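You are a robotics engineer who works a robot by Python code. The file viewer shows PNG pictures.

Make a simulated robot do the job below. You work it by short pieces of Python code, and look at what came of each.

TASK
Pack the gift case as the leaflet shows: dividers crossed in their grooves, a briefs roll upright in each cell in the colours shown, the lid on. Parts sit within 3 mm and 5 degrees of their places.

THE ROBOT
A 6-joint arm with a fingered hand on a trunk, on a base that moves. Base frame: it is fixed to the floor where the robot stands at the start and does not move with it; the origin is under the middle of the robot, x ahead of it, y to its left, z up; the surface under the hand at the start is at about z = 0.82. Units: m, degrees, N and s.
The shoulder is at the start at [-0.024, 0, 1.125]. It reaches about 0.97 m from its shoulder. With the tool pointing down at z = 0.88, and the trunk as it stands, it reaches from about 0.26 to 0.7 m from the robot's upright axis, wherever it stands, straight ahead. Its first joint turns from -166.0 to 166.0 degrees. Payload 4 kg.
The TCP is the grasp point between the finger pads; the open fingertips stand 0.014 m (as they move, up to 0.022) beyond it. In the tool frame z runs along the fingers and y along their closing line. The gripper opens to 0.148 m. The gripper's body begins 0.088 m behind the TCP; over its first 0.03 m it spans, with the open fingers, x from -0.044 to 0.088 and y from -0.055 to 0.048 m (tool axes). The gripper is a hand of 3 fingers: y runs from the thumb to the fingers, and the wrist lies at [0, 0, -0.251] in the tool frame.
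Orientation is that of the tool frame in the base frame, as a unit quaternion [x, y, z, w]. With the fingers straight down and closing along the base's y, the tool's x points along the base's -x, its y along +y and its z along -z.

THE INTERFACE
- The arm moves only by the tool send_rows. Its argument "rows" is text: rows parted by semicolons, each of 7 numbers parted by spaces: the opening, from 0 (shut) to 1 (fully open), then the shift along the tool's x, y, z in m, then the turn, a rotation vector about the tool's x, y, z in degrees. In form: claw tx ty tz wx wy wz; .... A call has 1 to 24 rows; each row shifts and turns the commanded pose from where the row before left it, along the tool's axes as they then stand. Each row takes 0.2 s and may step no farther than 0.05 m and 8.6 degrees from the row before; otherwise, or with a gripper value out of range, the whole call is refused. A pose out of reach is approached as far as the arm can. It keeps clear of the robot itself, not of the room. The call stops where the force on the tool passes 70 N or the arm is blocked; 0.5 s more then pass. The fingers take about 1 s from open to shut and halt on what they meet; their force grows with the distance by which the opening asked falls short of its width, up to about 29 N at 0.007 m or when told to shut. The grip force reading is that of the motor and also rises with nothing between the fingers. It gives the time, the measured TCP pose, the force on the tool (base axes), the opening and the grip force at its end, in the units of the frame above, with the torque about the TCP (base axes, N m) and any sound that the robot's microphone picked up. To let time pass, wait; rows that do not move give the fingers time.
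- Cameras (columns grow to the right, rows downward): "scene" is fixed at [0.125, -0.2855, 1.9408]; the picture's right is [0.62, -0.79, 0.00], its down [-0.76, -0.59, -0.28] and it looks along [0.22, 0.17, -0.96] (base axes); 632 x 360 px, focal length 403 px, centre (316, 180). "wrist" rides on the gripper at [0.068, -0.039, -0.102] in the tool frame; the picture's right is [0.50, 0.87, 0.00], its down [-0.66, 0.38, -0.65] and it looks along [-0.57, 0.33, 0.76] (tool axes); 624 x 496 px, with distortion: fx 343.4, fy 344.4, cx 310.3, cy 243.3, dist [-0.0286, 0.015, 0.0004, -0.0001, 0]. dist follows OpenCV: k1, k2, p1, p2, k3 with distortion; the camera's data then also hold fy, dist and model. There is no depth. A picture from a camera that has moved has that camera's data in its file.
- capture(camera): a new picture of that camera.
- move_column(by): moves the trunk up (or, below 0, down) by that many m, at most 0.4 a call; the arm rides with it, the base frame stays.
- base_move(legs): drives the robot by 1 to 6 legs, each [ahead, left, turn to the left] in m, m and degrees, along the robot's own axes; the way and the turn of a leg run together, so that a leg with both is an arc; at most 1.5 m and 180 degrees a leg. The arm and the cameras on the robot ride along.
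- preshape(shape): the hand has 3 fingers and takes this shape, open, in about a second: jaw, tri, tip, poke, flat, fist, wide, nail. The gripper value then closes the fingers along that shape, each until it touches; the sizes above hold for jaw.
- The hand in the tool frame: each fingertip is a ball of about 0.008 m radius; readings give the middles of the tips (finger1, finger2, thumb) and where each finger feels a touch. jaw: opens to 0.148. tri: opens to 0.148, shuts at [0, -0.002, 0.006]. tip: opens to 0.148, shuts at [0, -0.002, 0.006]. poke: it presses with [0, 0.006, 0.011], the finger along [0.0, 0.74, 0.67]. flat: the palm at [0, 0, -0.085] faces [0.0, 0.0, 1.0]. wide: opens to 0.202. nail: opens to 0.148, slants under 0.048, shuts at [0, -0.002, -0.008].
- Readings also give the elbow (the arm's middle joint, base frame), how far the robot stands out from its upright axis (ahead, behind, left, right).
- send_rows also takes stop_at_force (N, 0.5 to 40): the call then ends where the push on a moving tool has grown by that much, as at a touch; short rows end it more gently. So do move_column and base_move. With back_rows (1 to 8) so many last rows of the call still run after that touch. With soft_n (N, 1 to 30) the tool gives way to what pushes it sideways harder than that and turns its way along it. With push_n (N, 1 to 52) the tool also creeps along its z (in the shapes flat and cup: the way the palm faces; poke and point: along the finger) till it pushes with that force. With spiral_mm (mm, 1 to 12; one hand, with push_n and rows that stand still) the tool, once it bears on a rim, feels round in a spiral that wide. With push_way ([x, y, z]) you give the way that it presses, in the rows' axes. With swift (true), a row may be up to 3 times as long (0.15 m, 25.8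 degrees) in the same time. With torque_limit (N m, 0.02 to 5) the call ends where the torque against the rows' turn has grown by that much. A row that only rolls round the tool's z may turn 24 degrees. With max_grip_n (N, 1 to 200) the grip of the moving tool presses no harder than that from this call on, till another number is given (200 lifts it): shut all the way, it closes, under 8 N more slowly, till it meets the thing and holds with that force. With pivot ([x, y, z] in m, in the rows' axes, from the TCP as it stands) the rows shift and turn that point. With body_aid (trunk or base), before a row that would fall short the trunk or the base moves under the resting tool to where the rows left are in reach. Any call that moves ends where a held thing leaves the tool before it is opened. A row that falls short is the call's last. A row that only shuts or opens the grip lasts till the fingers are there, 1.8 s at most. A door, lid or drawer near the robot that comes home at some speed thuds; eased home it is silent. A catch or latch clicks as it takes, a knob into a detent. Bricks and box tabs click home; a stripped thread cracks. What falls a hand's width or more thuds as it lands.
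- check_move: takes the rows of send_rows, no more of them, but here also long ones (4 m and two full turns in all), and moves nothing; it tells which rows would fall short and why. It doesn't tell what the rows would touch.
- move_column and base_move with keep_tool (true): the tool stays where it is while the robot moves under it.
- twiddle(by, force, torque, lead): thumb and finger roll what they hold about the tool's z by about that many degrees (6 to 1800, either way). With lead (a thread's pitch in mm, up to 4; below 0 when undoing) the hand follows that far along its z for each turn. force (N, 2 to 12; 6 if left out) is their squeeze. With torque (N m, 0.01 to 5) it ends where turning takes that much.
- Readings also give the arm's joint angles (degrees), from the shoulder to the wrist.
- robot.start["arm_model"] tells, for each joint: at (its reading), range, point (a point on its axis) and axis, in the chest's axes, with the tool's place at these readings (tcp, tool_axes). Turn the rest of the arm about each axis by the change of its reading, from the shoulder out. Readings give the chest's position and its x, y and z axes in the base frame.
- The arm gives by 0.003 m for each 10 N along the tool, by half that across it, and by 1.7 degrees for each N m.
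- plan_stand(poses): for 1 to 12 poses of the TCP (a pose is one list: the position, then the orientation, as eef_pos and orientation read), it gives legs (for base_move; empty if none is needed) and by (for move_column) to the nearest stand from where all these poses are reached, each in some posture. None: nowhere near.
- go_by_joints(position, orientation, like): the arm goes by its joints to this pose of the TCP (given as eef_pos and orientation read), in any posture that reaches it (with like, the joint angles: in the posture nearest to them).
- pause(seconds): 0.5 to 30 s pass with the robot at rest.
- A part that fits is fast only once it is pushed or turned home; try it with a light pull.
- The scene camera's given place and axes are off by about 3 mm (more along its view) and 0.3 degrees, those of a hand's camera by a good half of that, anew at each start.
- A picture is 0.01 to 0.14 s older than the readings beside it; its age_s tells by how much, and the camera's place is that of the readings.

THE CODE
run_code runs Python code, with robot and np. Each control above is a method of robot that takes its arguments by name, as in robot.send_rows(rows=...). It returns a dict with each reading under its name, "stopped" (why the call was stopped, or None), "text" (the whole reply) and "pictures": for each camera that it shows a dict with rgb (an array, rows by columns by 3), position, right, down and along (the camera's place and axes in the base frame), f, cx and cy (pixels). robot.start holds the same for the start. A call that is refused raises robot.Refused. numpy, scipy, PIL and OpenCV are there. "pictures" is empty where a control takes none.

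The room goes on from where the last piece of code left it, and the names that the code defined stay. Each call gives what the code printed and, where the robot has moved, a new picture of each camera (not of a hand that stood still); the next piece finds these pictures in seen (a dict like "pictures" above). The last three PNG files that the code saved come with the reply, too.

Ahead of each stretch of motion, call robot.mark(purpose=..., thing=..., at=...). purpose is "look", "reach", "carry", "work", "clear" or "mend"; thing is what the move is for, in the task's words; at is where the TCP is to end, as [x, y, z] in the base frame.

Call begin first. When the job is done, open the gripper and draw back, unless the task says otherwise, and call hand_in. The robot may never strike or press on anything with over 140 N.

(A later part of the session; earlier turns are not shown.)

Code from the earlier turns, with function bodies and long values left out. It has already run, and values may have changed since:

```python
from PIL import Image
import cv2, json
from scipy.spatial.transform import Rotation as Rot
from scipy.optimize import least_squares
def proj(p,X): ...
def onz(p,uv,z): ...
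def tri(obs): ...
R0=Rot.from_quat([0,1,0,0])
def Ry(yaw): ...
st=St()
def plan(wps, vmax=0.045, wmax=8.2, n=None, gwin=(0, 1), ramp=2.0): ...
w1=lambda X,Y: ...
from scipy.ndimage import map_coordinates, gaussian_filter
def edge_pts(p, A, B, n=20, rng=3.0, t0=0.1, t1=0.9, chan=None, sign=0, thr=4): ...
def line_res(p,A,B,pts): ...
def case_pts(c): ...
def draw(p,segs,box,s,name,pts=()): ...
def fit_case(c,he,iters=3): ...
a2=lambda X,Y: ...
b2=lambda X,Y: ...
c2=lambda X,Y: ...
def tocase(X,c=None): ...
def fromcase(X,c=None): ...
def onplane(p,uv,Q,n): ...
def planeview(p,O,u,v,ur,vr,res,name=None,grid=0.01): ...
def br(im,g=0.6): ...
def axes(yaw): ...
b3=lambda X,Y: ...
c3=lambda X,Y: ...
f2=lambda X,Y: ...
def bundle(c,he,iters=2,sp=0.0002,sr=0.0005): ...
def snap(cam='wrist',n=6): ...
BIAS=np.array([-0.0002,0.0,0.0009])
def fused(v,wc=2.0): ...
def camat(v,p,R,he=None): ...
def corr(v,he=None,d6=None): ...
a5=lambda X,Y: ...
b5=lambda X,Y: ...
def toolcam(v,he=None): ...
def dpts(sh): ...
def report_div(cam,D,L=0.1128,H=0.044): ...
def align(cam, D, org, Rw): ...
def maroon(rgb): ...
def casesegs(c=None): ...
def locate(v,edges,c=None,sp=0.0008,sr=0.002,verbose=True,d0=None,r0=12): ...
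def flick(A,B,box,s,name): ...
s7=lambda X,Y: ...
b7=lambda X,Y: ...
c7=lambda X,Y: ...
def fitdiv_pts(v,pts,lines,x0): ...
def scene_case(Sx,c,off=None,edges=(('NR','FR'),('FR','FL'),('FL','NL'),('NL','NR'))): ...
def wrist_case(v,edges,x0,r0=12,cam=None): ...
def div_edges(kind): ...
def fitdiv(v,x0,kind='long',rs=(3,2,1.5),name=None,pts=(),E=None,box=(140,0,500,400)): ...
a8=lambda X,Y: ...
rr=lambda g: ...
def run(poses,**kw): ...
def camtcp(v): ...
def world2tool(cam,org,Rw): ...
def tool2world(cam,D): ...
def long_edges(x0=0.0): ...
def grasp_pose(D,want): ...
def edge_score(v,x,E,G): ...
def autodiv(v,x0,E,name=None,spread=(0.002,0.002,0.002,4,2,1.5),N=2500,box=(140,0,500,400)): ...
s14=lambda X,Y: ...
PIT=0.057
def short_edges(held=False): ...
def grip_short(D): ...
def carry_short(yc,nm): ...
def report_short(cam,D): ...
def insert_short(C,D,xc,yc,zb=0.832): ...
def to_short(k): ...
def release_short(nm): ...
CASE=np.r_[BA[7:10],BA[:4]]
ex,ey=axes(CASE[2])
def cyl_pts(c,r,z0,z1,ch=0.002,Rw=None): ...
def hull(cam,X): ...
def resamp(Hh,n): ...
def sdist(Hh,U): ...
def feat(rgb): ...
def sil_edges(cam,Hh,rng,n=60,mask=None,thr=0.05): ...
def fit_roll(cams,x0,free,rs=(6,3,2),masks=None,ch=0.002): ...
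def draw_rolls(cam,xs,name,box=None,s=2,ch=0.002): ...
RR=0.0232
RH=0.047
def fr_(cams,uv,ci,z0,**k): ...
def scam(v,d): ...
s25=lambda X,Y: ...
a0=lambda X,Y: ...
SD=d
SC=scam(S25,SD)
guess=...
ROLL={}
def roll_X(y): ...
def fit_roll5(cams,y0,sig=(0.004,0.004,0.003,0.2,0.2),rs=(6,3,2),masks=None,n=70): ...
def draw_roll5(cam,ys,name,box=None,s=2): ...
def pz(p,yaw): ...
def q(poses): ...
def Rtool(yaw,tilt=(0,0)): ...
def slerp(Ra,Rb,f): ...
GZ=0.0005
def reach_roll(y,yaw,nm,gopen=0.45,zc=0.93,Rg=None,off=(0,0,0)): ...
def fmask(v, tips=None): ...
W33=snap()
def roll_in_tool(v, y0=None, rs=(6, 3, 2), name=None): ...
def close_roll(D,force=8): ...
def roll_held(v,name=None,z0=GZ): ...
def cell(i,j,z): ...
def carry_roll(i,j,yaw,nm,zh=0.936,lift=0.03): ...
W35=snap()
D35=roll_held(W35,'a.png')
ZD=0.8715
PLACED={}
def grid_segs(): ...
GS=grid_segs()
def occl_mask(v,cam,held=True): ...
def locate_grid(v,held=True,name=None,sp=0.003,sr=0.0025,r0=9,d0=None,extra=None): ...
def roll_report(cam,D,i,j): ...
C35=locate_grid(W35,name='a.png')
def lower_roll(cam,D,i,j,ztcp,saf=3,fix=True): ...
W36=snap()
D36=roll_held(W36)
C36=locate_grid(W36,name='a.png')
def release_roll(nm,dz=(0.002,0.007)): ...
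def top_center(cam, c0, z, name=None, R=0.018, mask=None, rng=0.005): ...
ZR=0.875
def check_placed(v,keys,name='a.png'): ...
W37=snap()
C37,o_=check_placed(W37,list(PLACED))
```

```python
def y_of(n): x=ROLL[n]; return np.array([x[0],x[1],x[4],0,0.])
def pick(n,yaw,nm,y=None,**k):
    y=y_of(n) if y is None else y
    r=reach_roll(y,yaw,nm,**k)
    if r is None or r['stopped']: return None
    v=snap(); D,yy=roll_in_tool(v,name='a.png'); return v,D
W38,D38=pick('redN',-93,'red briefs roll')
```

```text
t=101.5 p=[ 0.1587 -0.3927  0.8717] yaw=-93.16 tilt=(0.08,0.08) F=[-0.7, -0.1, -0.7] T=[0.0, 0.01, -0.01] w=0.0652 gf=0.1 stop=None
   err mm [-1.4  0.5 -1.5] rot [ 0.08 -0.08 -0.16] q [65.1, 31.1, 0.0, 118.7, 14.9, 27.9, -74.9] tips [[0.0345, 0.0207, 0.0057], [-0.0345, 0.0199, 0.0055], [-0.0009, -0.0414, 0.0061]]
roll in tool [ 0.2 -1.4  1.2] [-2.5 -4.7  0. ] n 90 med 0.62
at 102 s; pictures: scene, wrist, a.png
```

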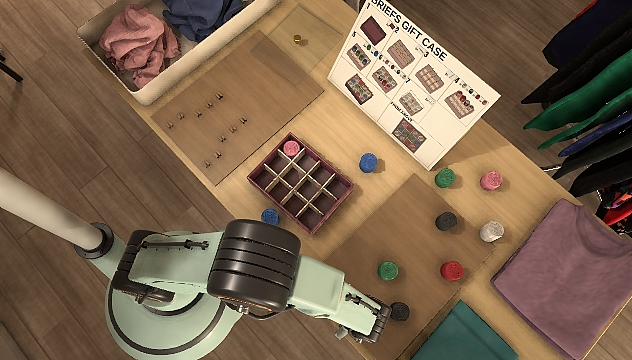

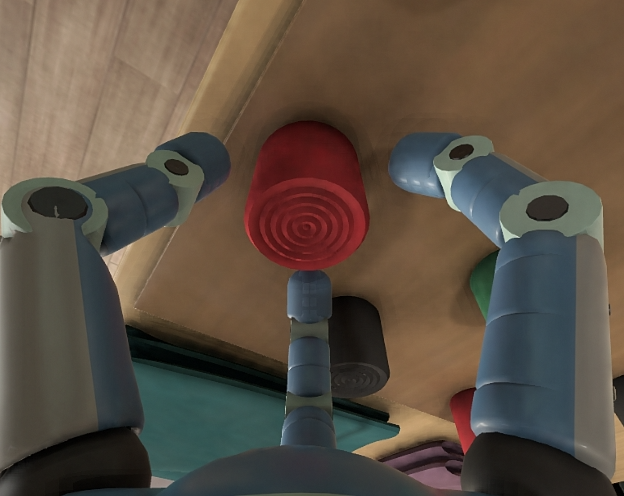

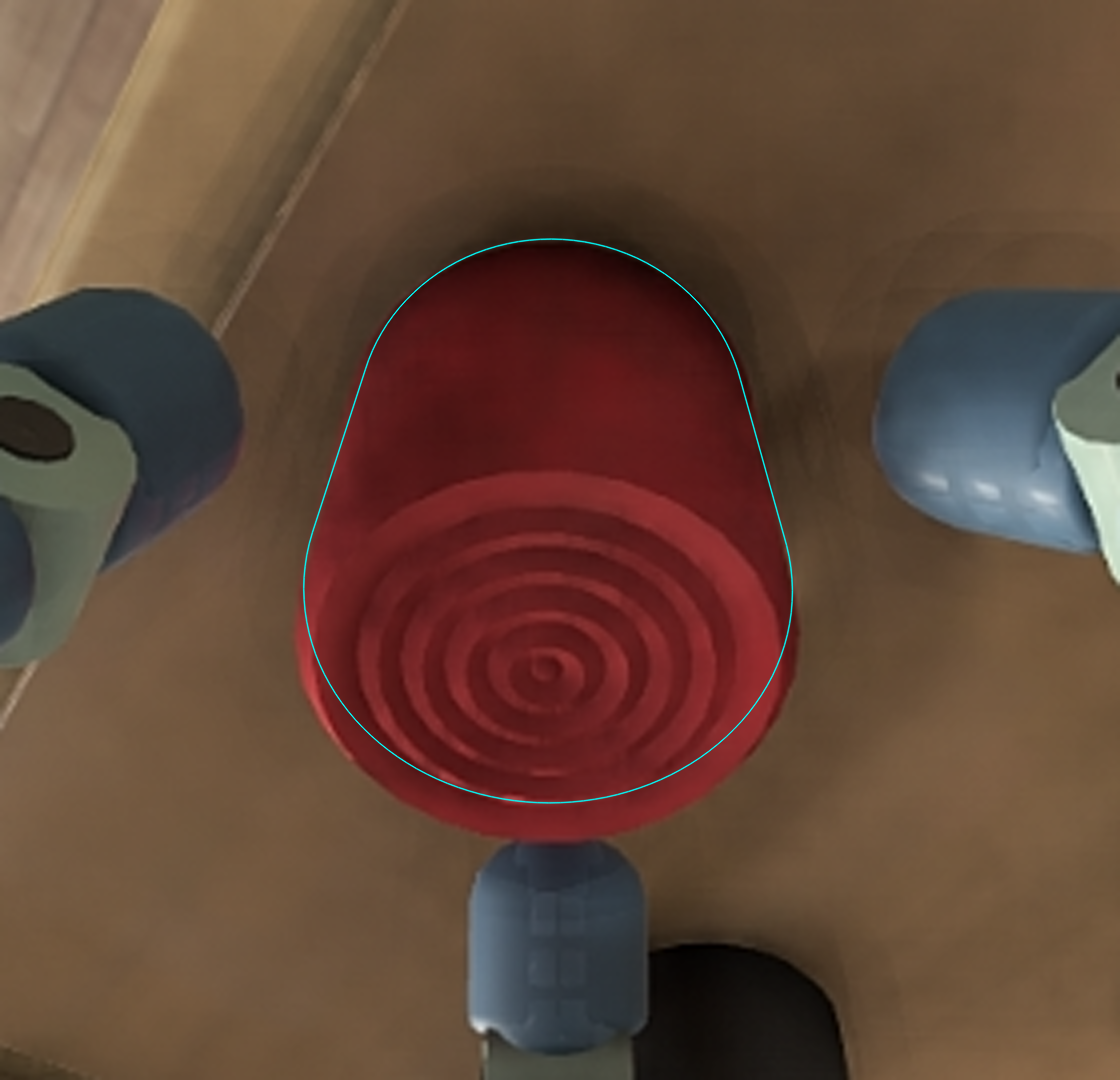

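```python
def roll_in_tool(v,name=None,tiltsig=0.006):
    cam=camat(v,np.zeros(3),R0); m=fmask(v); best=None
    global ex,ey
    for z in (-0.004,-0.001,0.002,0.005):
        if z==-0.004: X0,s=top_center(cam,[0,0],0.0,mask=m,rng=0.009)
        X=onz(cam,proj(cam,X0),z); y0=np.r_[X,0,0]
        y,k,e=fit_roll5([cam],y0,sig=(0.003,0.003,0.003,tiltsig,tiltsig),masks=[m],rs=(4,3,2),n=100)
        if best is None or e<best[2]: best=(y,k,e)
    y,k,e=best
    D=np.r_[R0.inv().apply(y[:3]),(R0.inv()*Rot.from_rotvec([y[3],y[4],0])*R0).as_rotvec()]
    print('roll in tool',(D[:3]*1000).round(1),np.degrees(D[3:]).round(1),'n',k,'med',round(e,2),'centre px diff',(proj(cam,y[:3])-proj(cam,X0)).round(1))
    if name: draw_roll5(cam,[y],name,(170,60,450,330),4)
    return D,y
D38,_=roll_in_tool(W38,'a.png'); roll_in_tool(W33);
```

```text
roll in tool [-1.1 -0.8 -4.7] [-0.1 -0.1  0. ] n 96 med 0.17 centre px diff [0.3 1.8]
roll in tool [1.4 0.7 0.2] [ 0.3 -0.2  0. ] n 104 med 0.2 centre px diff [0.4 1.7]
at 102 s; pictures: a.png
```

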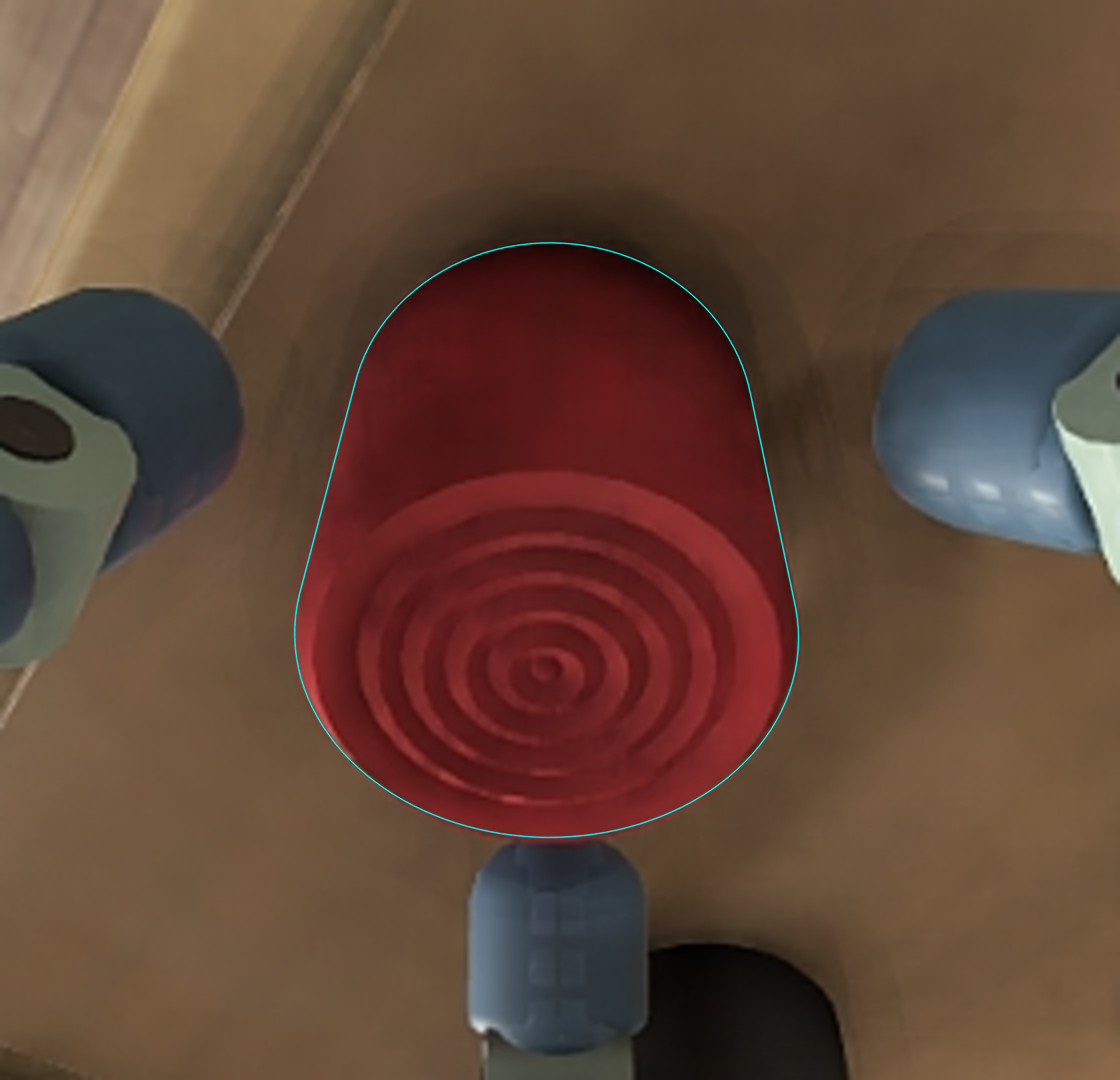

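```python
ZM=0.8295
for n in ('darkF','greenN','redF','whiteN','darkN'):
    x,k,e=fr_([SC],guess[n][0],0,ZM,rs=(3,2,1.5)); ROLL[n]=x; print(n,x)
def close_roll(D,force=8):
    pg=st.p+st.R.apply(D[:3]-[0,0,GZ])
    r=run([(pg,st.R,min(st.g,0.39)),(pg,st.R,0.0)],max_grip_n=force)
    tch=[l for l in r['text'].split('\n') if l.startswith('touch')]
    return bool(tch) and tch[0].count('[')==4 and 0.036<r['width']<0.05
def to_cell(i,j,yaw,nm):
    r=carry_roll(i,j,yaw,nm)
    if r is None or r['stopped']: return None
    v=snap(); D=roll_held(v,'a.png'); C=locate_grid(v,name='b.png'); roll_report(C,D,i,j); return v,D,C
if close_roll(D38):
    W39,D39,C39=to_cell(1,0.5,-93,'red briefs roll')
```

```text
darkF [ 0.5051 -0.4514  0.0232  0.8295  0.8765]
greenN [ 0.2986 -0.402   0.0232  0.8295  0.8765]
redF [ 0.4037 -0.534   0.0232  0.8295  0.8765]
whiteN [ 0.1498 -0.2756  0.0232  0.8295  0.8765]
darkN [ 0.2332 -0.4837  0.0232  0.8295  0.8765]
t=103.0 p=[ 0.1587 -0.3937  0.8776] yaw=-93.16 tilt=(0.00,0.00) F=[0.3, 0.3, 0.2] T=[0.0, 0.04, 0.01] w=0.0440 gf=8.8 stop=None
   err mm [-0.5  0.6 -0.8] rot [ 0.    0.   -0.16] q [65.4, 30.5, 0.0, 118.4, 14.5, 28.7, -74.7] tips [[0.025, 0.0145, 0.0051], [-0.0234, 0.0147, 0.0054], [-0.0001, -0.0298, 0.0056]]
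    touch: [[0.02, 0.0105, 0.0053], [-0.0199, 0.0102, 0.0068], [-0.0004, -0.0233, 0.0057]]
t=106.5 p=[ 0.4019 -0.0439  0.9361] yaw=-93.16 tilt=(0.00,0.00) F=[0.7, -0.4, -0.4] T=[0.01, -0.02, 0.03] w=0.0437 gf=7.8 stop=None
   err mm [0.7 0.7 0.1] rot [ 0.    0.   -0.16] q [6.2, 18.2, 0.0, 118.8, 1.4, 35.5, -4.0] tips [[0.0264, 0.0142, 0.0056], [-0.0234, 0.0147, 0.0054], [0.0, -0.0304, 0.0048]]
    touch: [[0.0206, 0.0109, 0.0061], [-0.02, 0.0106, 0.0064], [-0.0003, -0.0231, 0.0048]]
held roll top [ 0.3 -0.4  0.7] tilt [ 0.9 -0.1] bottom [ 0.2 -1.1 47.7] n 81 med 0.36
grid d [-1.6  1.1  0.7] [ 0.02 -0.07  0.09] n 94 med 0.10 sd [0.15 0.11 0.17]
vs cell: top [ -2.    1.3 936.7] bottom [ -2.7   1.2 889.7] tcp [ -1.6   1.  937.4]
at 106 s; pictures: scene, wrist, a.png, b.png
```

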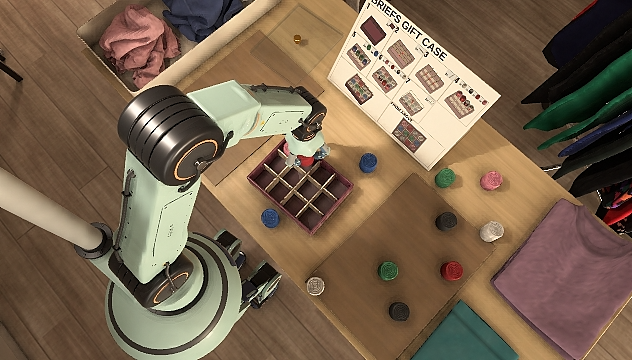

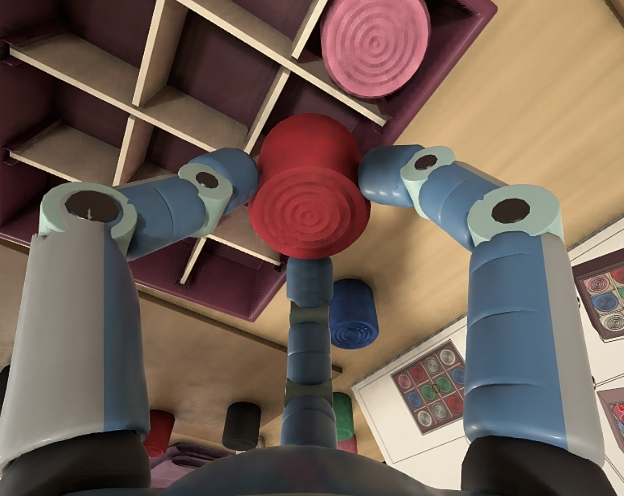

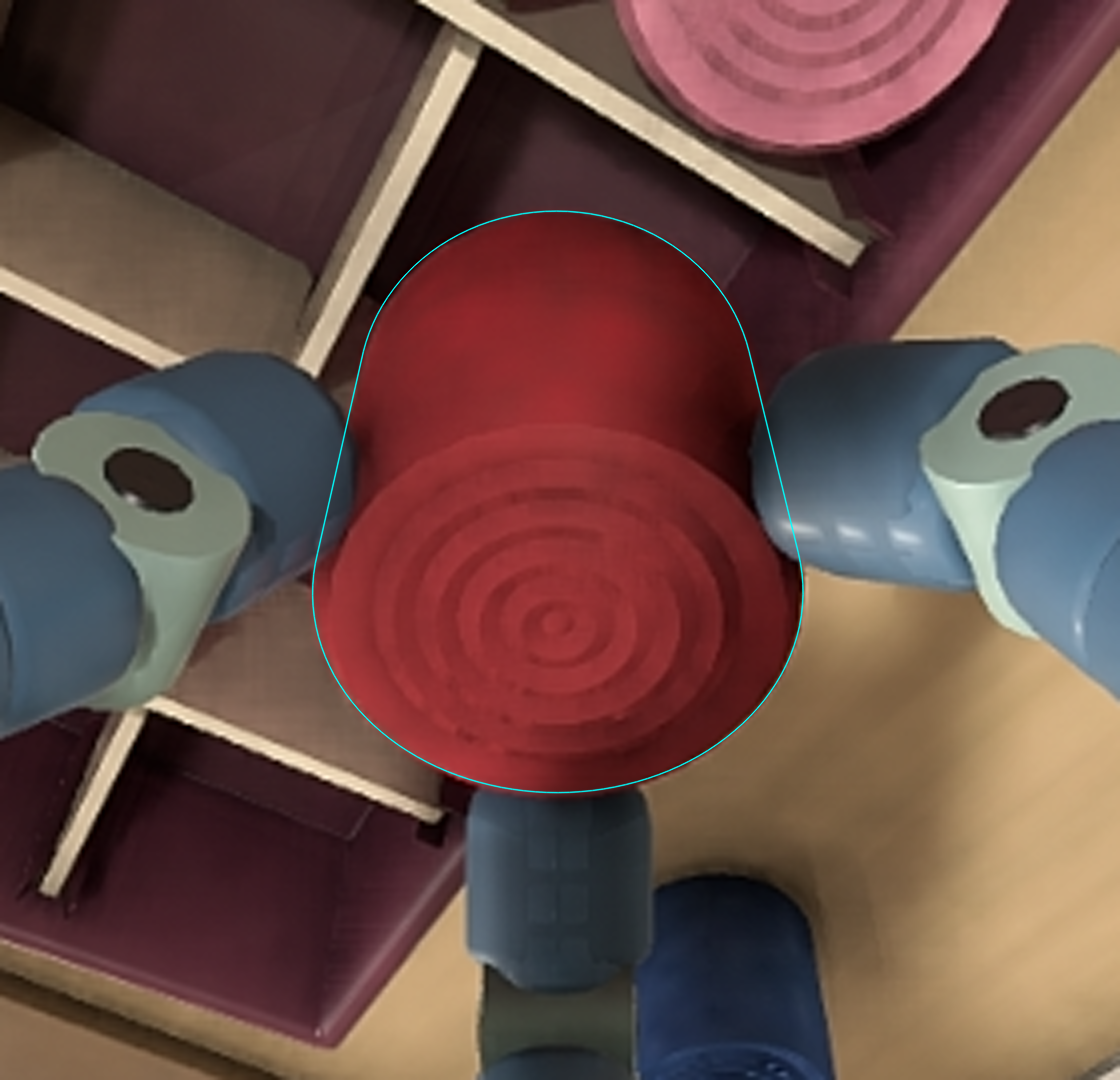

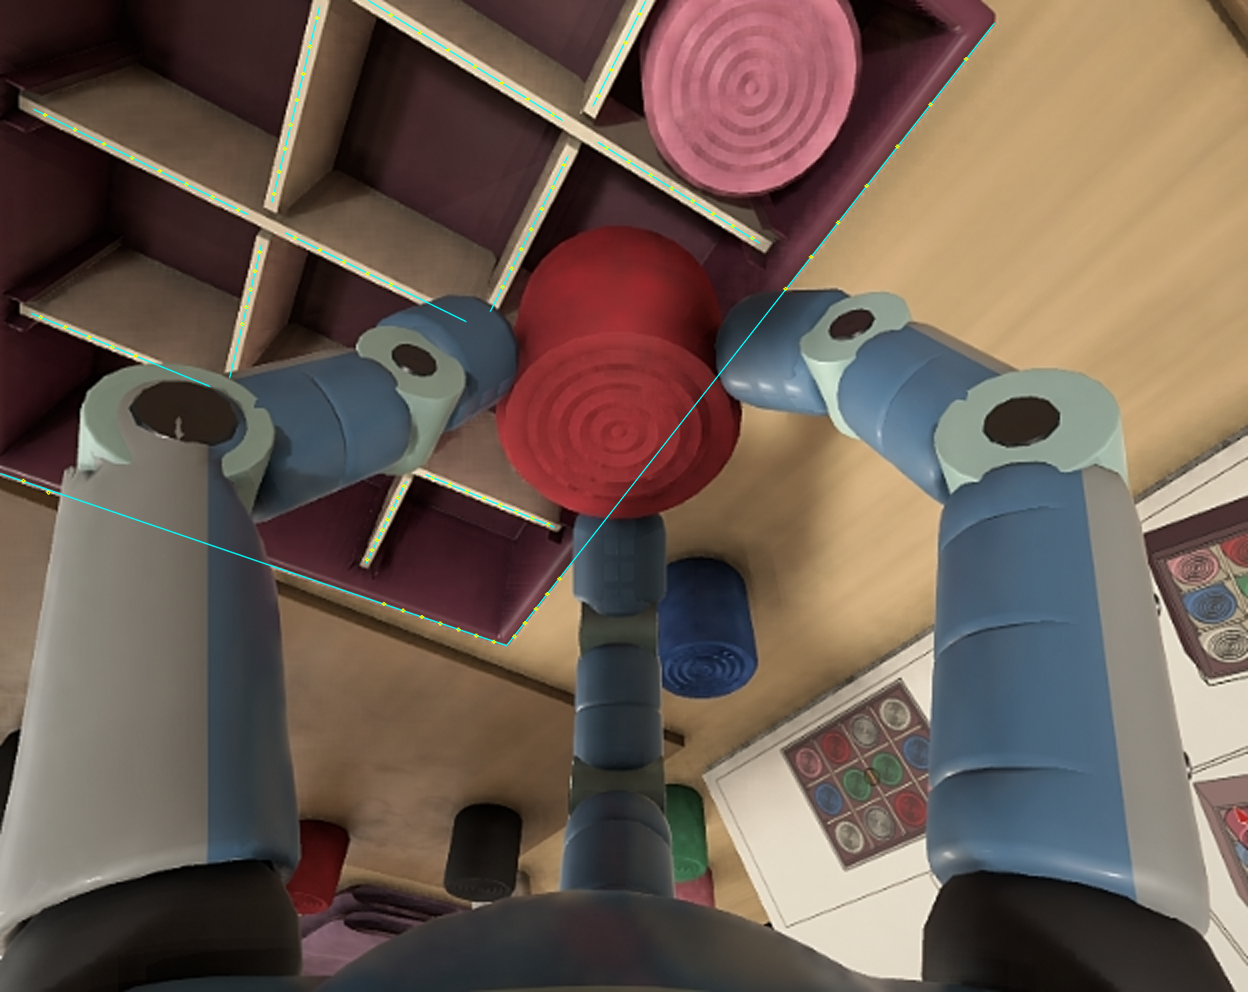

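```python
Xa,_=top_center(C37,cell(1,1.5,0),0.874,mask=fmask(W37)); Xb,_=top_center(C39,cell(1,1.5,0),0.874)
X,e=tri([(C37,proj(C37,Xa)),(C39,proj(C39,Xb))]); print('pink ring centre',(tocase(X)-[PIT,1.5*PIT,0])*1000,e)
r=lower_roll(C39,D39,1,0.5,0.884)
W40=snap(); C40=locate_grid(W40,name='a.png'); roll_report(C40,D39,1,0.5);
```

```text
pink ring centre [ -0.4933  -1.84   873.4512] [array([0.0482, 0.0259]), array([-0.0387, -0.041 ])]
t=109.5 p=[ 0.4043 -0.0449  0.8835] yaw=-93.16 tilt=(0.00,0.00) F=[0.0, -0.2, 1.2] T=[0.0, -0.02, -0.01] w=0.0436 gf=8.3 stop=stopped in row 11: the force on the tool changed by as much as was asked; the commanded pose now lies on the row's line, as far along as the tool got
   err mm [0.8 1.1 0.9] rot [ 0.    0.   -0.16] q [6.2, 25.0, 0.0, 119.1, 1.8, 28.3, -4.5] tips [[0.025, 0.0145, 0.0063], [-0.0243, 0.0139, 0.0052], [-0.0004, -0.0297, 0.0067]]
    touch: [[0.021, 0.011, 0.0063], [-0.02, 0.0101, 0.0061], [0.0, -0.0244, 0.005]]
grid d [-1.   0.8  1.5] [ 0.23 -0.27  0.16] n 58 med 0.14 sd [0.08 0.1  0.13]
vs cell: top [  1.1  -0.2 884.5] bottom [  0.6  -0.1 837.5] tcp [  1.4  -0.5 885.2]
at 109 s; pictures: scene, wrist, a.png
```

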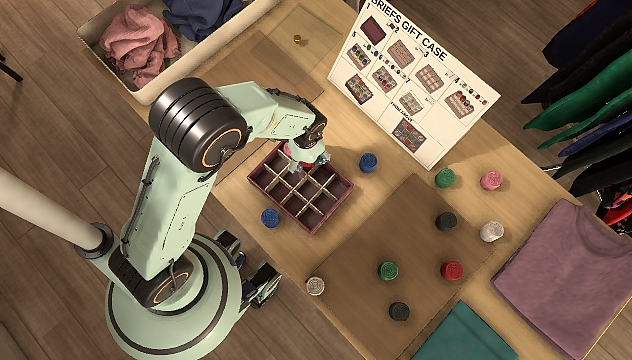

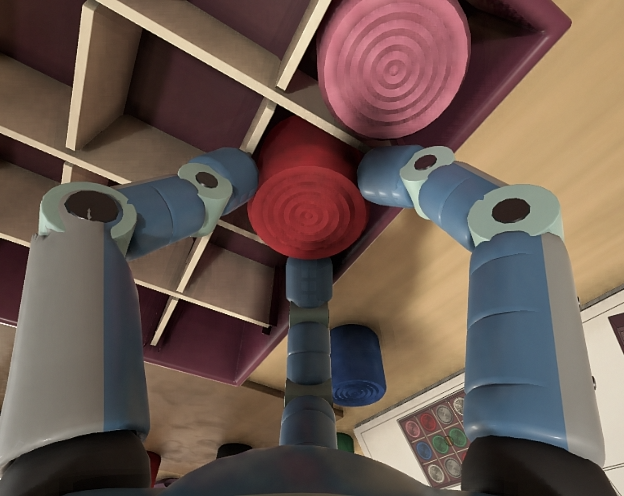

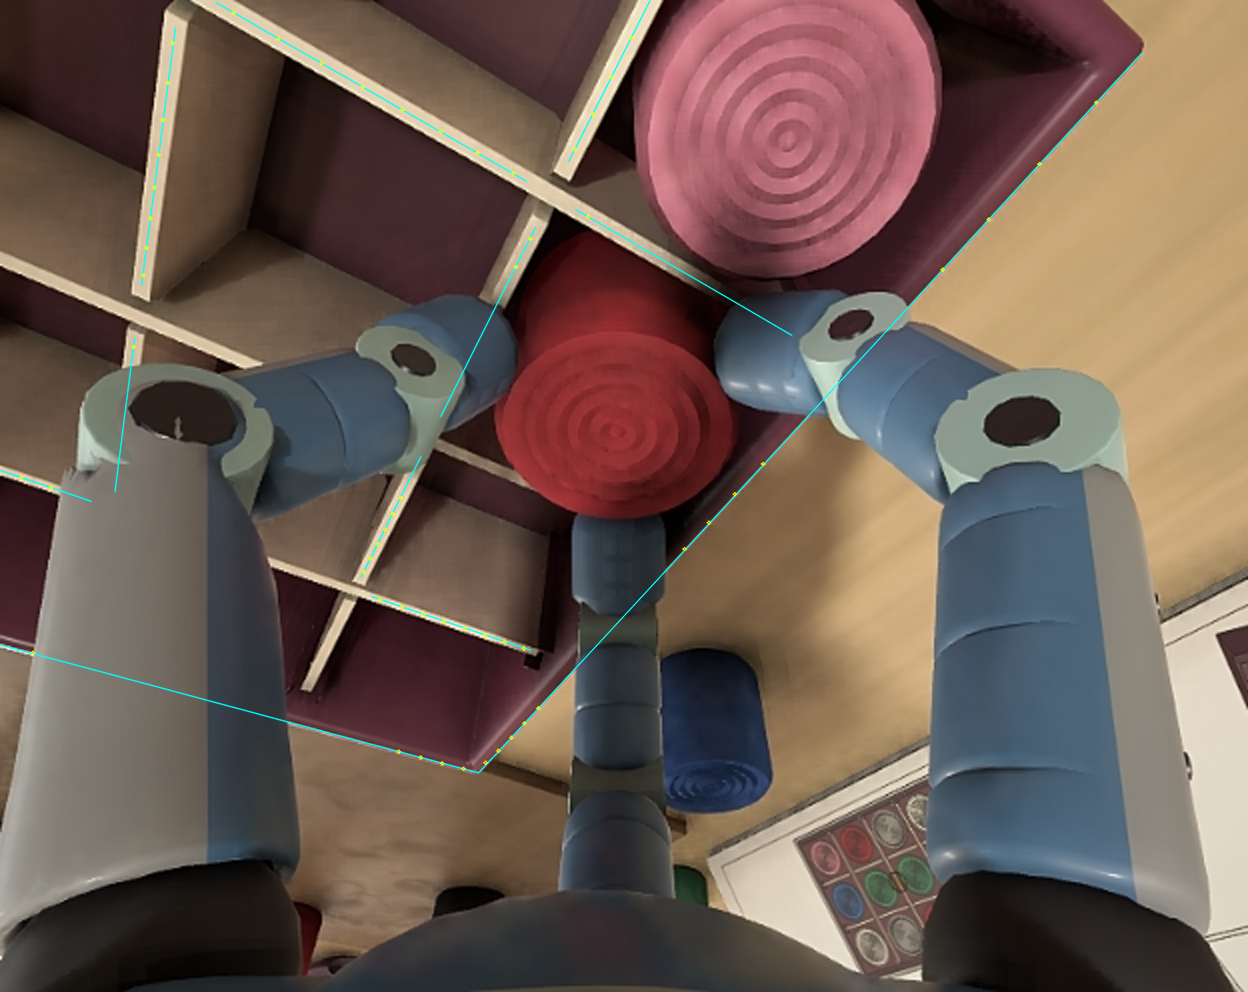

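```python
ZR=0.8735
r=release_roll('red briefs roll',(0.003,0.009)); PLACED[(1,0.5)]='red'
CASE[:3]+=[0.0013,-0.0013,-0.12]; ex,ey=axes(CASE[2])
W41=snap(); C41,o_=check_placed(W41,list(PLACED),'c.png')
if np.linalg.norm(o_[(1,0.5)])<2.5:
    W42,D42=pick('darkN',-93,'dark briefs roll')
```

```text
t=110.3 p=[ 0.4034 -0.0462  0.8927] yaw=-93.16 tilt=(0.00,0.00) F=[0.1, -0.4, 1.0] T=[0.0, 0.05, 0.0] w=0.0524 gf=0.1 stop=None
   err mm [-0.1 -0.2  1.1] rot [ 0.    0.   -0.16] q [6.2, 23.9, 0.0, 119.1, 1.7, 29.6, -4.5] tips [[0.0289, 0.0163, 0.0058], [-0.028, 0.0163, 0.0068], [-0.0002, -0.0349, 0.0058]]
grid d [0.4 0.2 1.6] [ 0.1  -0.22 -0.08] n 78 med 0.12 sd [0.09 0.08 0.13]
(1, 1.5) pink off mm [-0.6 -1.7] score 0.68
(1, 0.5) red off mm [ 1.4 -1.5] score 0.63
t=113.8 p=[ 0.2338 -0.4846  0.876 ] yaw=-93.16 tilt=(0.08,0.08) F=[0.5, 0.1, -0.3] T=[-0.01, 0.01, 0.01] w=0.0655 gf=0.0 stop=None
   err mm [ 0.4 -0.9 -0.1] rot [ 0.08 -0.08 -0.16] q [62.2, 41.7, 0.0, 93.5, 10.2, 41.7, -66.4] tips [[0.0351, 0.0195, 0.0055], [-0.0351, 0.0192, 0.0063], [0.0, -0.0411, 0.0057]]
roll in tool [ 0.9 -2.  -0.6] [ 0.1 -0.1  0. ] n 104 med 0.15 centre px diff [1.  1.6]
at 114 s; pictures: scene, wrist, c.png, a.png
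```

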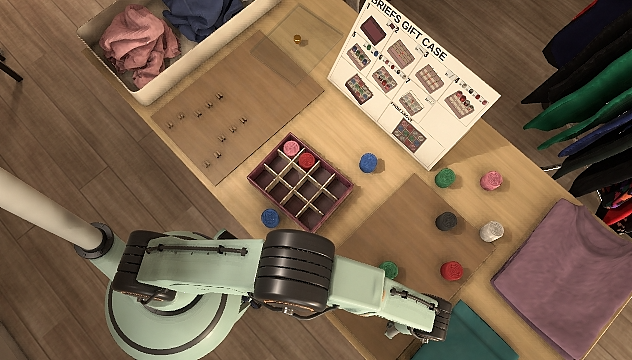

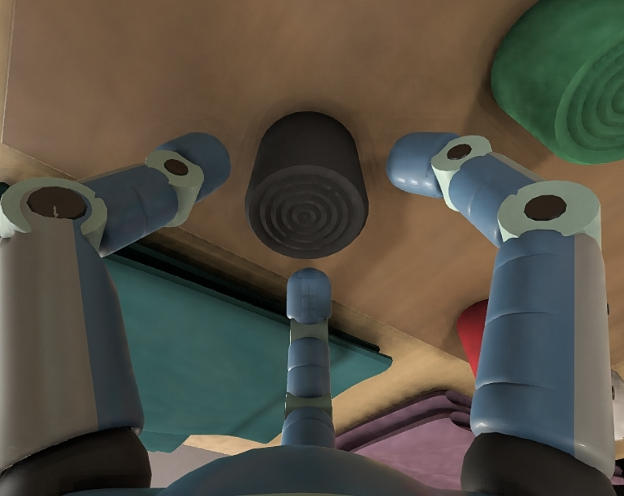

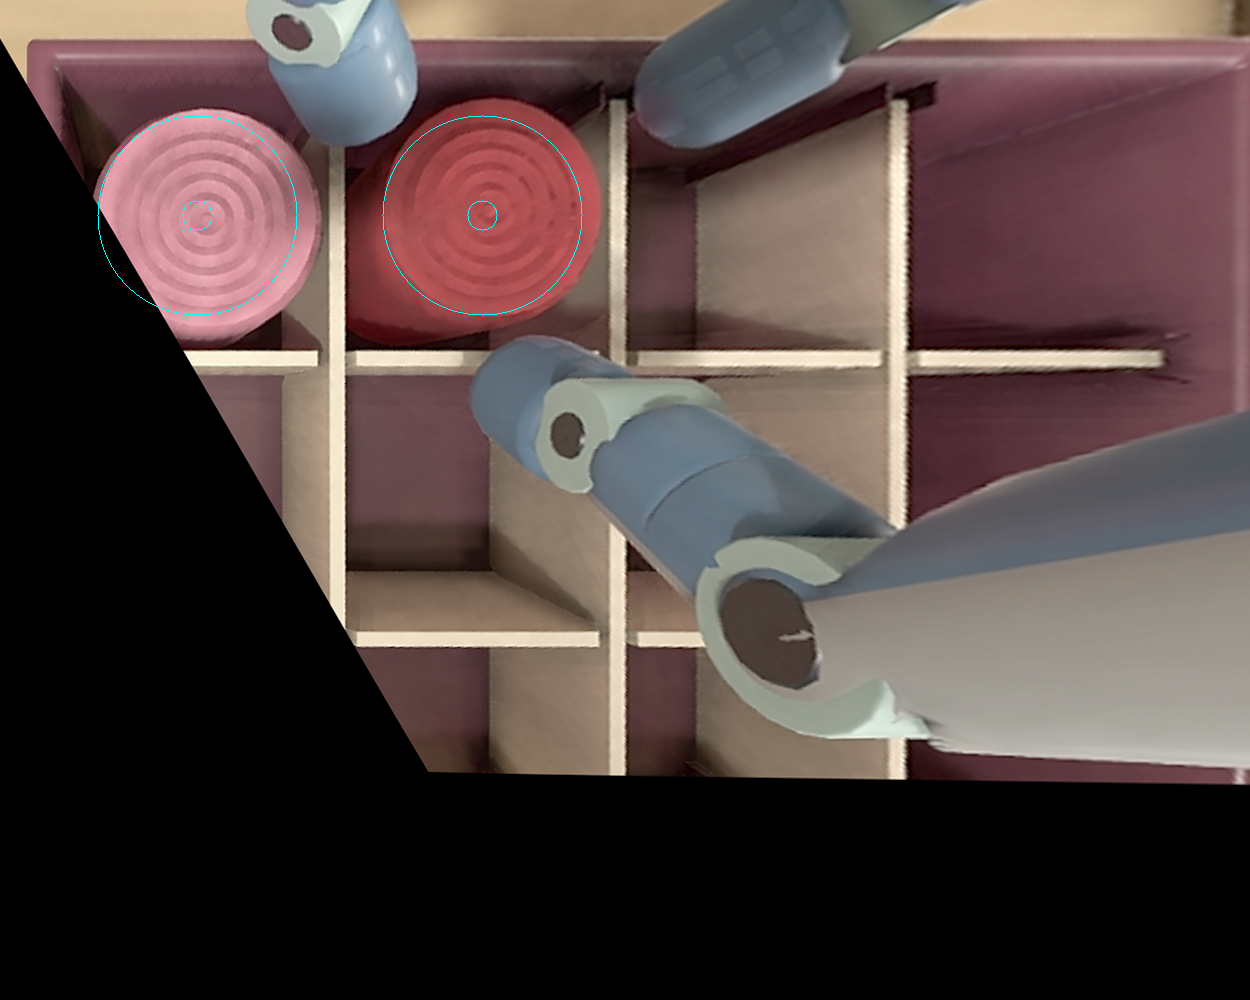

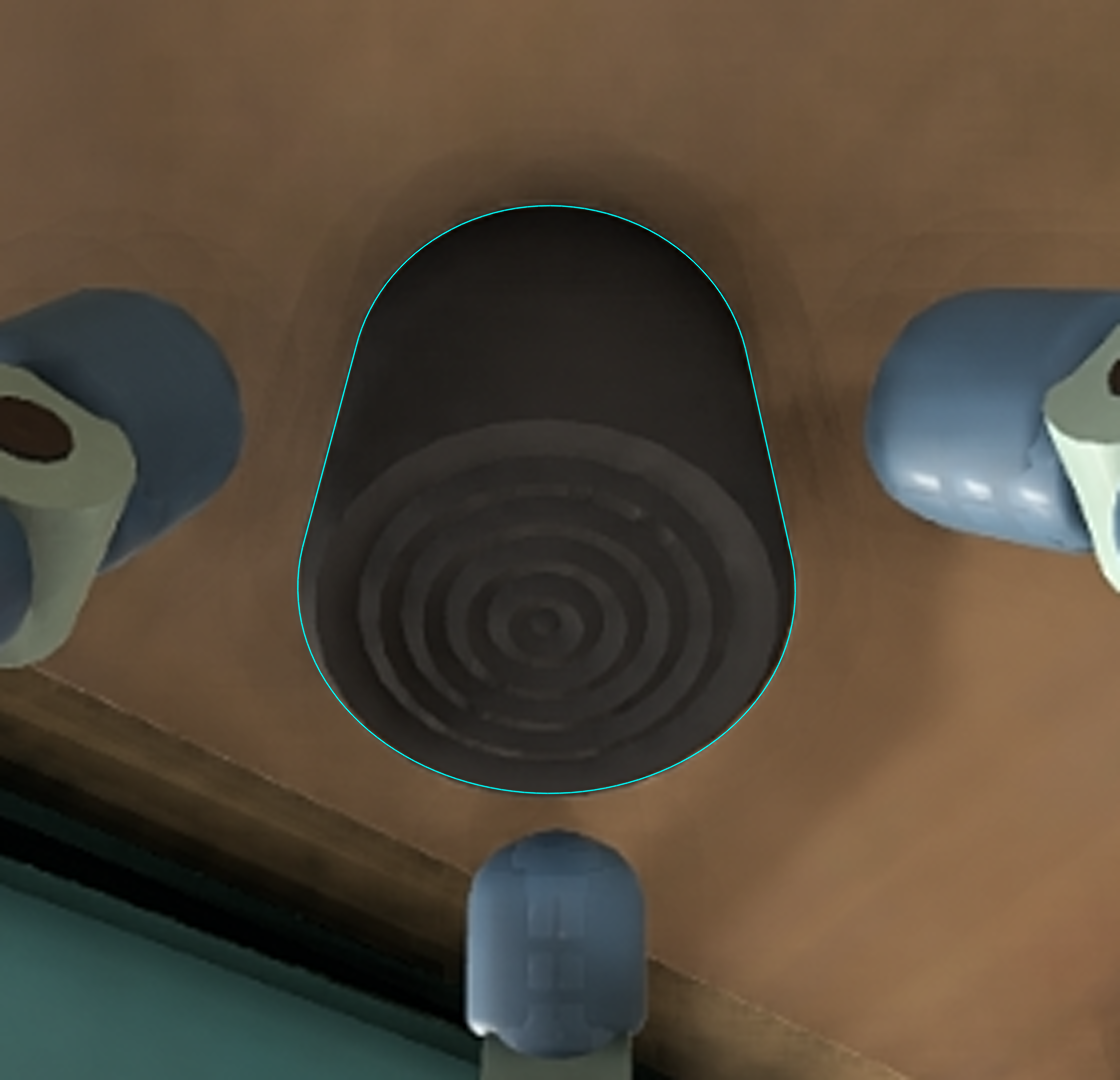

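```python
if close_roll(D42):
    W43,D43,C43=to_cell(1,-0.5,-93,'dark briefs roll')
    for k in PLACED:
        u=proj(C43,cell(*k,ZR))
        if 10<u[0]<614 and 10<u[1]<430:
            X,s=top_center(C43,cell(*k,0),ZR); print(k,(tocase(X)-tocase(cell(*k,ZR)))*1000,s)
```

```text
t=115.4 p=[ 0.2311 -0.4827  0.8758] yaw=-93.16 tilt=(0.00,0.00) F=[-0.6, -0.2, -0.1] T=[-0.03, -0.02, -0.01] w=0.0421 gf=7.4 stop=None
   err mm [-0.4  0.1 -1.4] rot [ 0.    0.   -0.16] q [62.3, 41.4, 0.0, 94.1, 10.2, 41.5, -66.6] tips [[0.0249, 0.0144, 0.0056], [-0.0249, 0.0144, 0.0063], [-0.0002, -0.0279, 0.0056]]
    touch: [[0.0198, 0.0122, 0.0069], [-0.0203, 0.0119, 0.0055], [0.0007, -0.0226, 0.0053]]
t=117.8 p=[ 0.317  -0.2879  0.9457] yaw=-93.24 tilt=(-0.09,-0.40) F=[0.8, -0.7, 0.9] T=[0.03, -0.02, 0.01] w=0.0224 gf=0.1 stop=stopped in row 10: the held thing left the tool; the commanded pose is now the measured one
   err mm [-0.5  0.2  1. ] rot [-0.4   0.09 -0.24] q [40.8, 20.8, 0.0, 115.0, 7.4, 38.6, -43.1] tips [[0.0162, 0.0091, 0.006], [-0.017, 0.0099, 0.0055], [0.0003, -0.019, 0.0061]]
Traceback (most recent call last):
  File "code77", line 3, in <module>
    W43,D43,C43=to_cell(1,-0.5,-93,'dark briefs roll')
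    ^^^^^^^^^^^
TypeError: cannot unpack non-iterable NoneType object
at 118 s; pictures: scene, wrist
```

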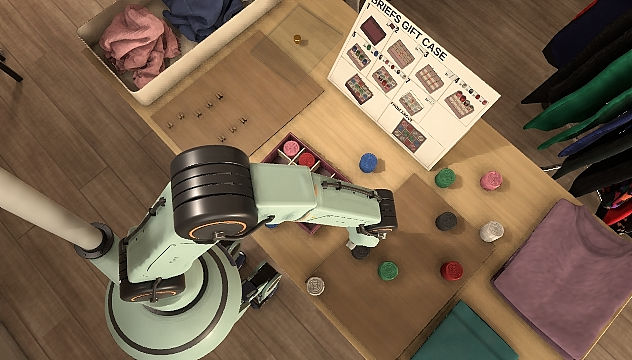

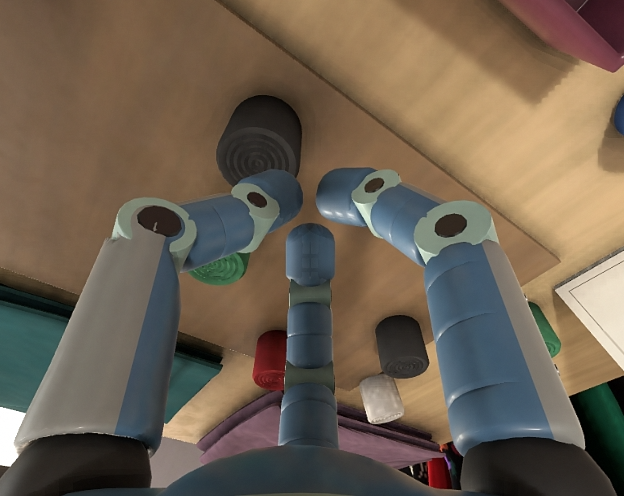

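```python
st.g=0.15
print(st.last['text'])
W43=snap(); C43=corr(W43); S43=scam(snap('scene'),SD)
c=onz(C43,(255,157),ZM+RH); yd,k,e=fit_roll5([C43],[c[0],c[1],ZM+RH,0,0],sig=(0.01,0.01,0.002,0.05,0.05),masks=[fmask(W43)],rs=(8,4,2),n=100); print(yd,np.degrees(yd[3:]),k,e)
for n in ('greenN','whiteN','redF','darkF'):
    x,k,e=fr_([S43],guess[n][0],0,ZM,rs=(3,2,1.5)); print(n,((x-ROLL[n])[:2]*1000).round(1))
draw_roll5(C43,[yd],'a.png',(180,60,360,300),5)
```

```text
clock: 117.8
eef_pos: [0.317, -0.2879, 0.9457]
orientation: [0.727, 0.687, -0.003, 0.002]
contact_force: [0.8, -0.7, 0.9]
torque: [0.03, -0.02, 0.01]
width: 0.0224
finger_force: 0.1
shape: jaw
fingertips: [[0.0162, 0.0091, 0.006], [-0.017, 0.0099, 0.0055], [0.0003, -0.019, 0.0061]]
joint angles: [40.8, 20.8, 0.0, 115.0, 7.4, 38.6, -43.1]
elbow: [0.1444, -0.1099, 1.4419]
joints allow a turn about the tool's z of: [210.0, -130.0]
trunk travel left (down, up): [-0.275, 0.042]
robot x, y, heading: [-0.0013, -0.0003, 0.2]
stands out: [0.378, 0.278, 0.352, 0.347]
chest position: [-0.0545, -0.0007, 1.1289]
chest axes: [[0.9912, 0.0001, -0.1321], [-0.0001, 1.0, 0.0005], [0.1321, -0.0005, 0.9912]]
stopped in row 10: the held thing left the tool; the commanded pose is now the measured one
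[ 0.2971 -0.3132  0.8774 -0.012   0.0009] [-0.6851  0.0516] 73 0.10719132909751494
greenN [-0.1 -0.1]
whiteN [ 0.1 -0.1]
redF [-0.2 -0. ]
darkF [-0.1 -0. ]
at 118 s; pictures: a.png
```

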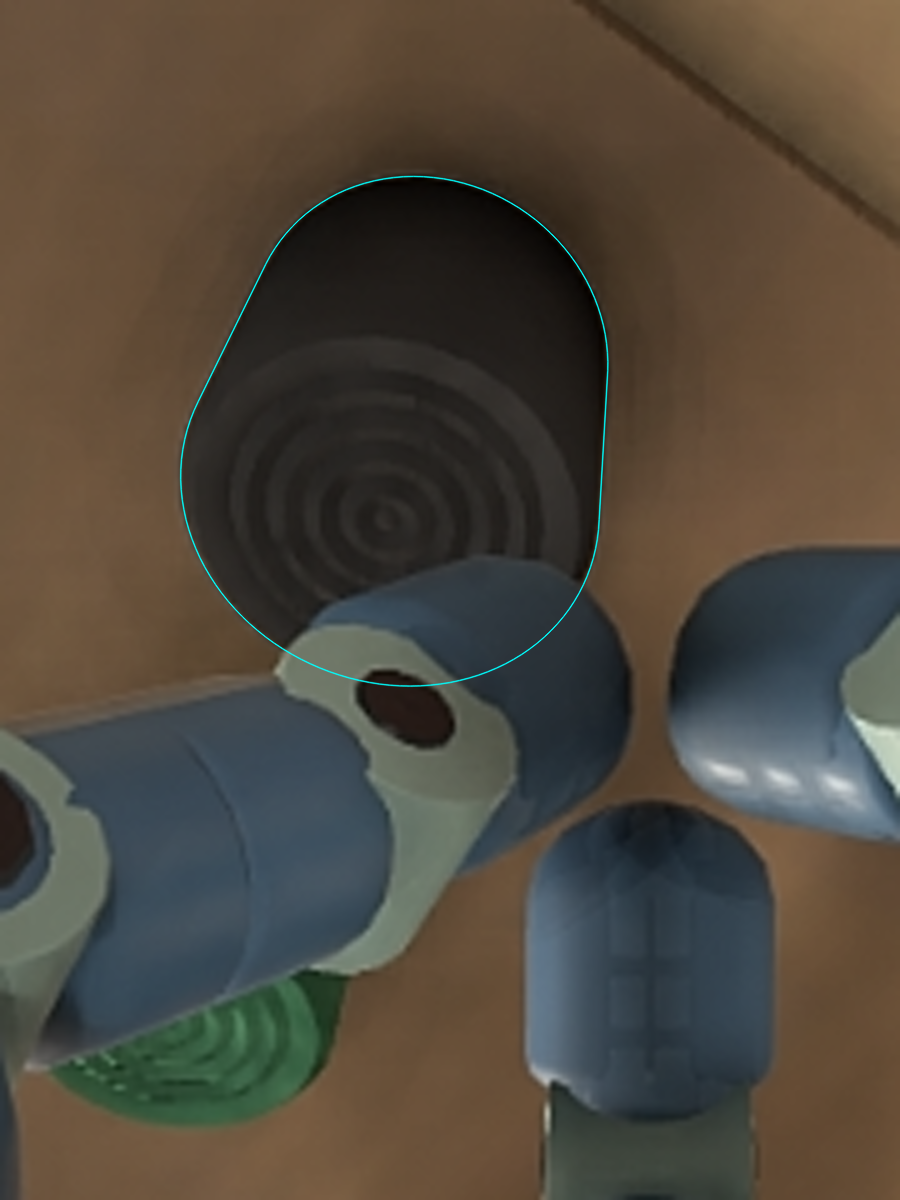

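```python
GZ=-0.0045
pg=np.array([yd[0],yd[1],0.8770+GZ])-BIAS; Rg=Ry(-93)
robot.mark(purpose='mend',thing='dark briefs roll',at=pg.tolist())
r=run(plan([(pg+[0.003,0.004,0.045],Rg,0.42),(pg+[0,0,0.026],Rg,0.44),(pg,Rg,0.44)],n=6))
def roll_in_tool(v,name=None,tiltsig=0.006):
    cam=camat(v,np.zeros(3),R0); m=fmask(v); best=None
    X0,s=top_center(cam,[0,0],-GZ,mask=m,rng=0.009)
    for z in (-0.004,-0.001,0.002,0.005):
        X=onz(cam,proj(cam,X0)+[0.4,1.7],z-GZ); y0=np.r_[X,0,0]
        y,k,e=fit_roll5([cam],y0,sig=(0.003,0.003,0.003,tiltsig,tiltsig),masks=[m],rs=(4,3,2),n=100)
        if best is None or e<best[2]: best=(y,k,e)
    y,k,e=best
    D=np.r_[R0.inv().apply(y[:3]),(R0.inv()*Rot.from_rotvec([y[3],y[4],0])*R0).as_rotvec()]
    print('roll in tool',(D[:3]*1000).round(1),np.degrees(D[3:]).round(1),'n',k,'med',round(e,2),'centre px diff',(proj(cam,y[:3])-proj(cam,X0)).round(1))
    if name: draw_roll5(cam,[y],name,(170,60,450,330),4)
    return D,y
W44=snap(); D44,_=roll_in_tool(W44,'a.png')
if np.abs(D44[:3]-[0,0,GZ]).max()<0.004:
    print(close_roll(D44,11))
    W45=snap(); D45=roll_held(W45,'b.png',z0=GZ)
```

```text
t=120.0 p=[ 0.2969 -0.3115  0.8712] yaw=-93.08 tilt=(-0.17,-0.32) F=[0.4, 0.1, -0.3] T=[-0.02, 0.0, 0.0] w=0.0643 gf=0.0 stop=None
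   err mm [-0.4  1.7 -0.4] rot [-0.32  0.17 -0.08] q [44.2, 30.1, 0.0, 115.8, 10.2, 29.0, -49.6] tips [[0.0347, 0.0204, 0.006], [-0.0349, 0.0196, 0.0057], [0.0, -0.0404, 0.0063]]
roll in tool [-1.1 -0.1 -4.3] [-0.1  0.2  0. ] n 98 med 0.13 centre px diff [0.  2.1]
t=121.5 p=[ 0.2967 -0.314   0.871 ] yaw=-93.24 tilt=(-0.09,-0.40) F=[0.1, -0.7, -0.3] T=[-0.01, -0.01, 0.03] w=0.0433 gf=11.4 stop=None
   err mm [-0.4  0.2 -0.4] rot [-0.4   0.09 -0.24] q [44.3, 30.3, 0.0, 115.6, 10.3, 28.9, -49.8] tips [[0.0259, 0.0153, 0.0062], [-0.024, 0.0137, 0.0052], [-0.0001, -0.0286, 0.0052]]
    touch: [[0.0202, 0.0117, 0.0055], [-0.0195, 0.0117, 0.0054], [0.0008, -0.023, 0.0055]]
True
held roll top [ 0.4  0.7 -5.5] tilt [0.5 0.5] bottom [ 0.8  0.2 41.5] n 83 med 0.14
at 121 s; pictures: scene, wrist, a.png, b.png
```

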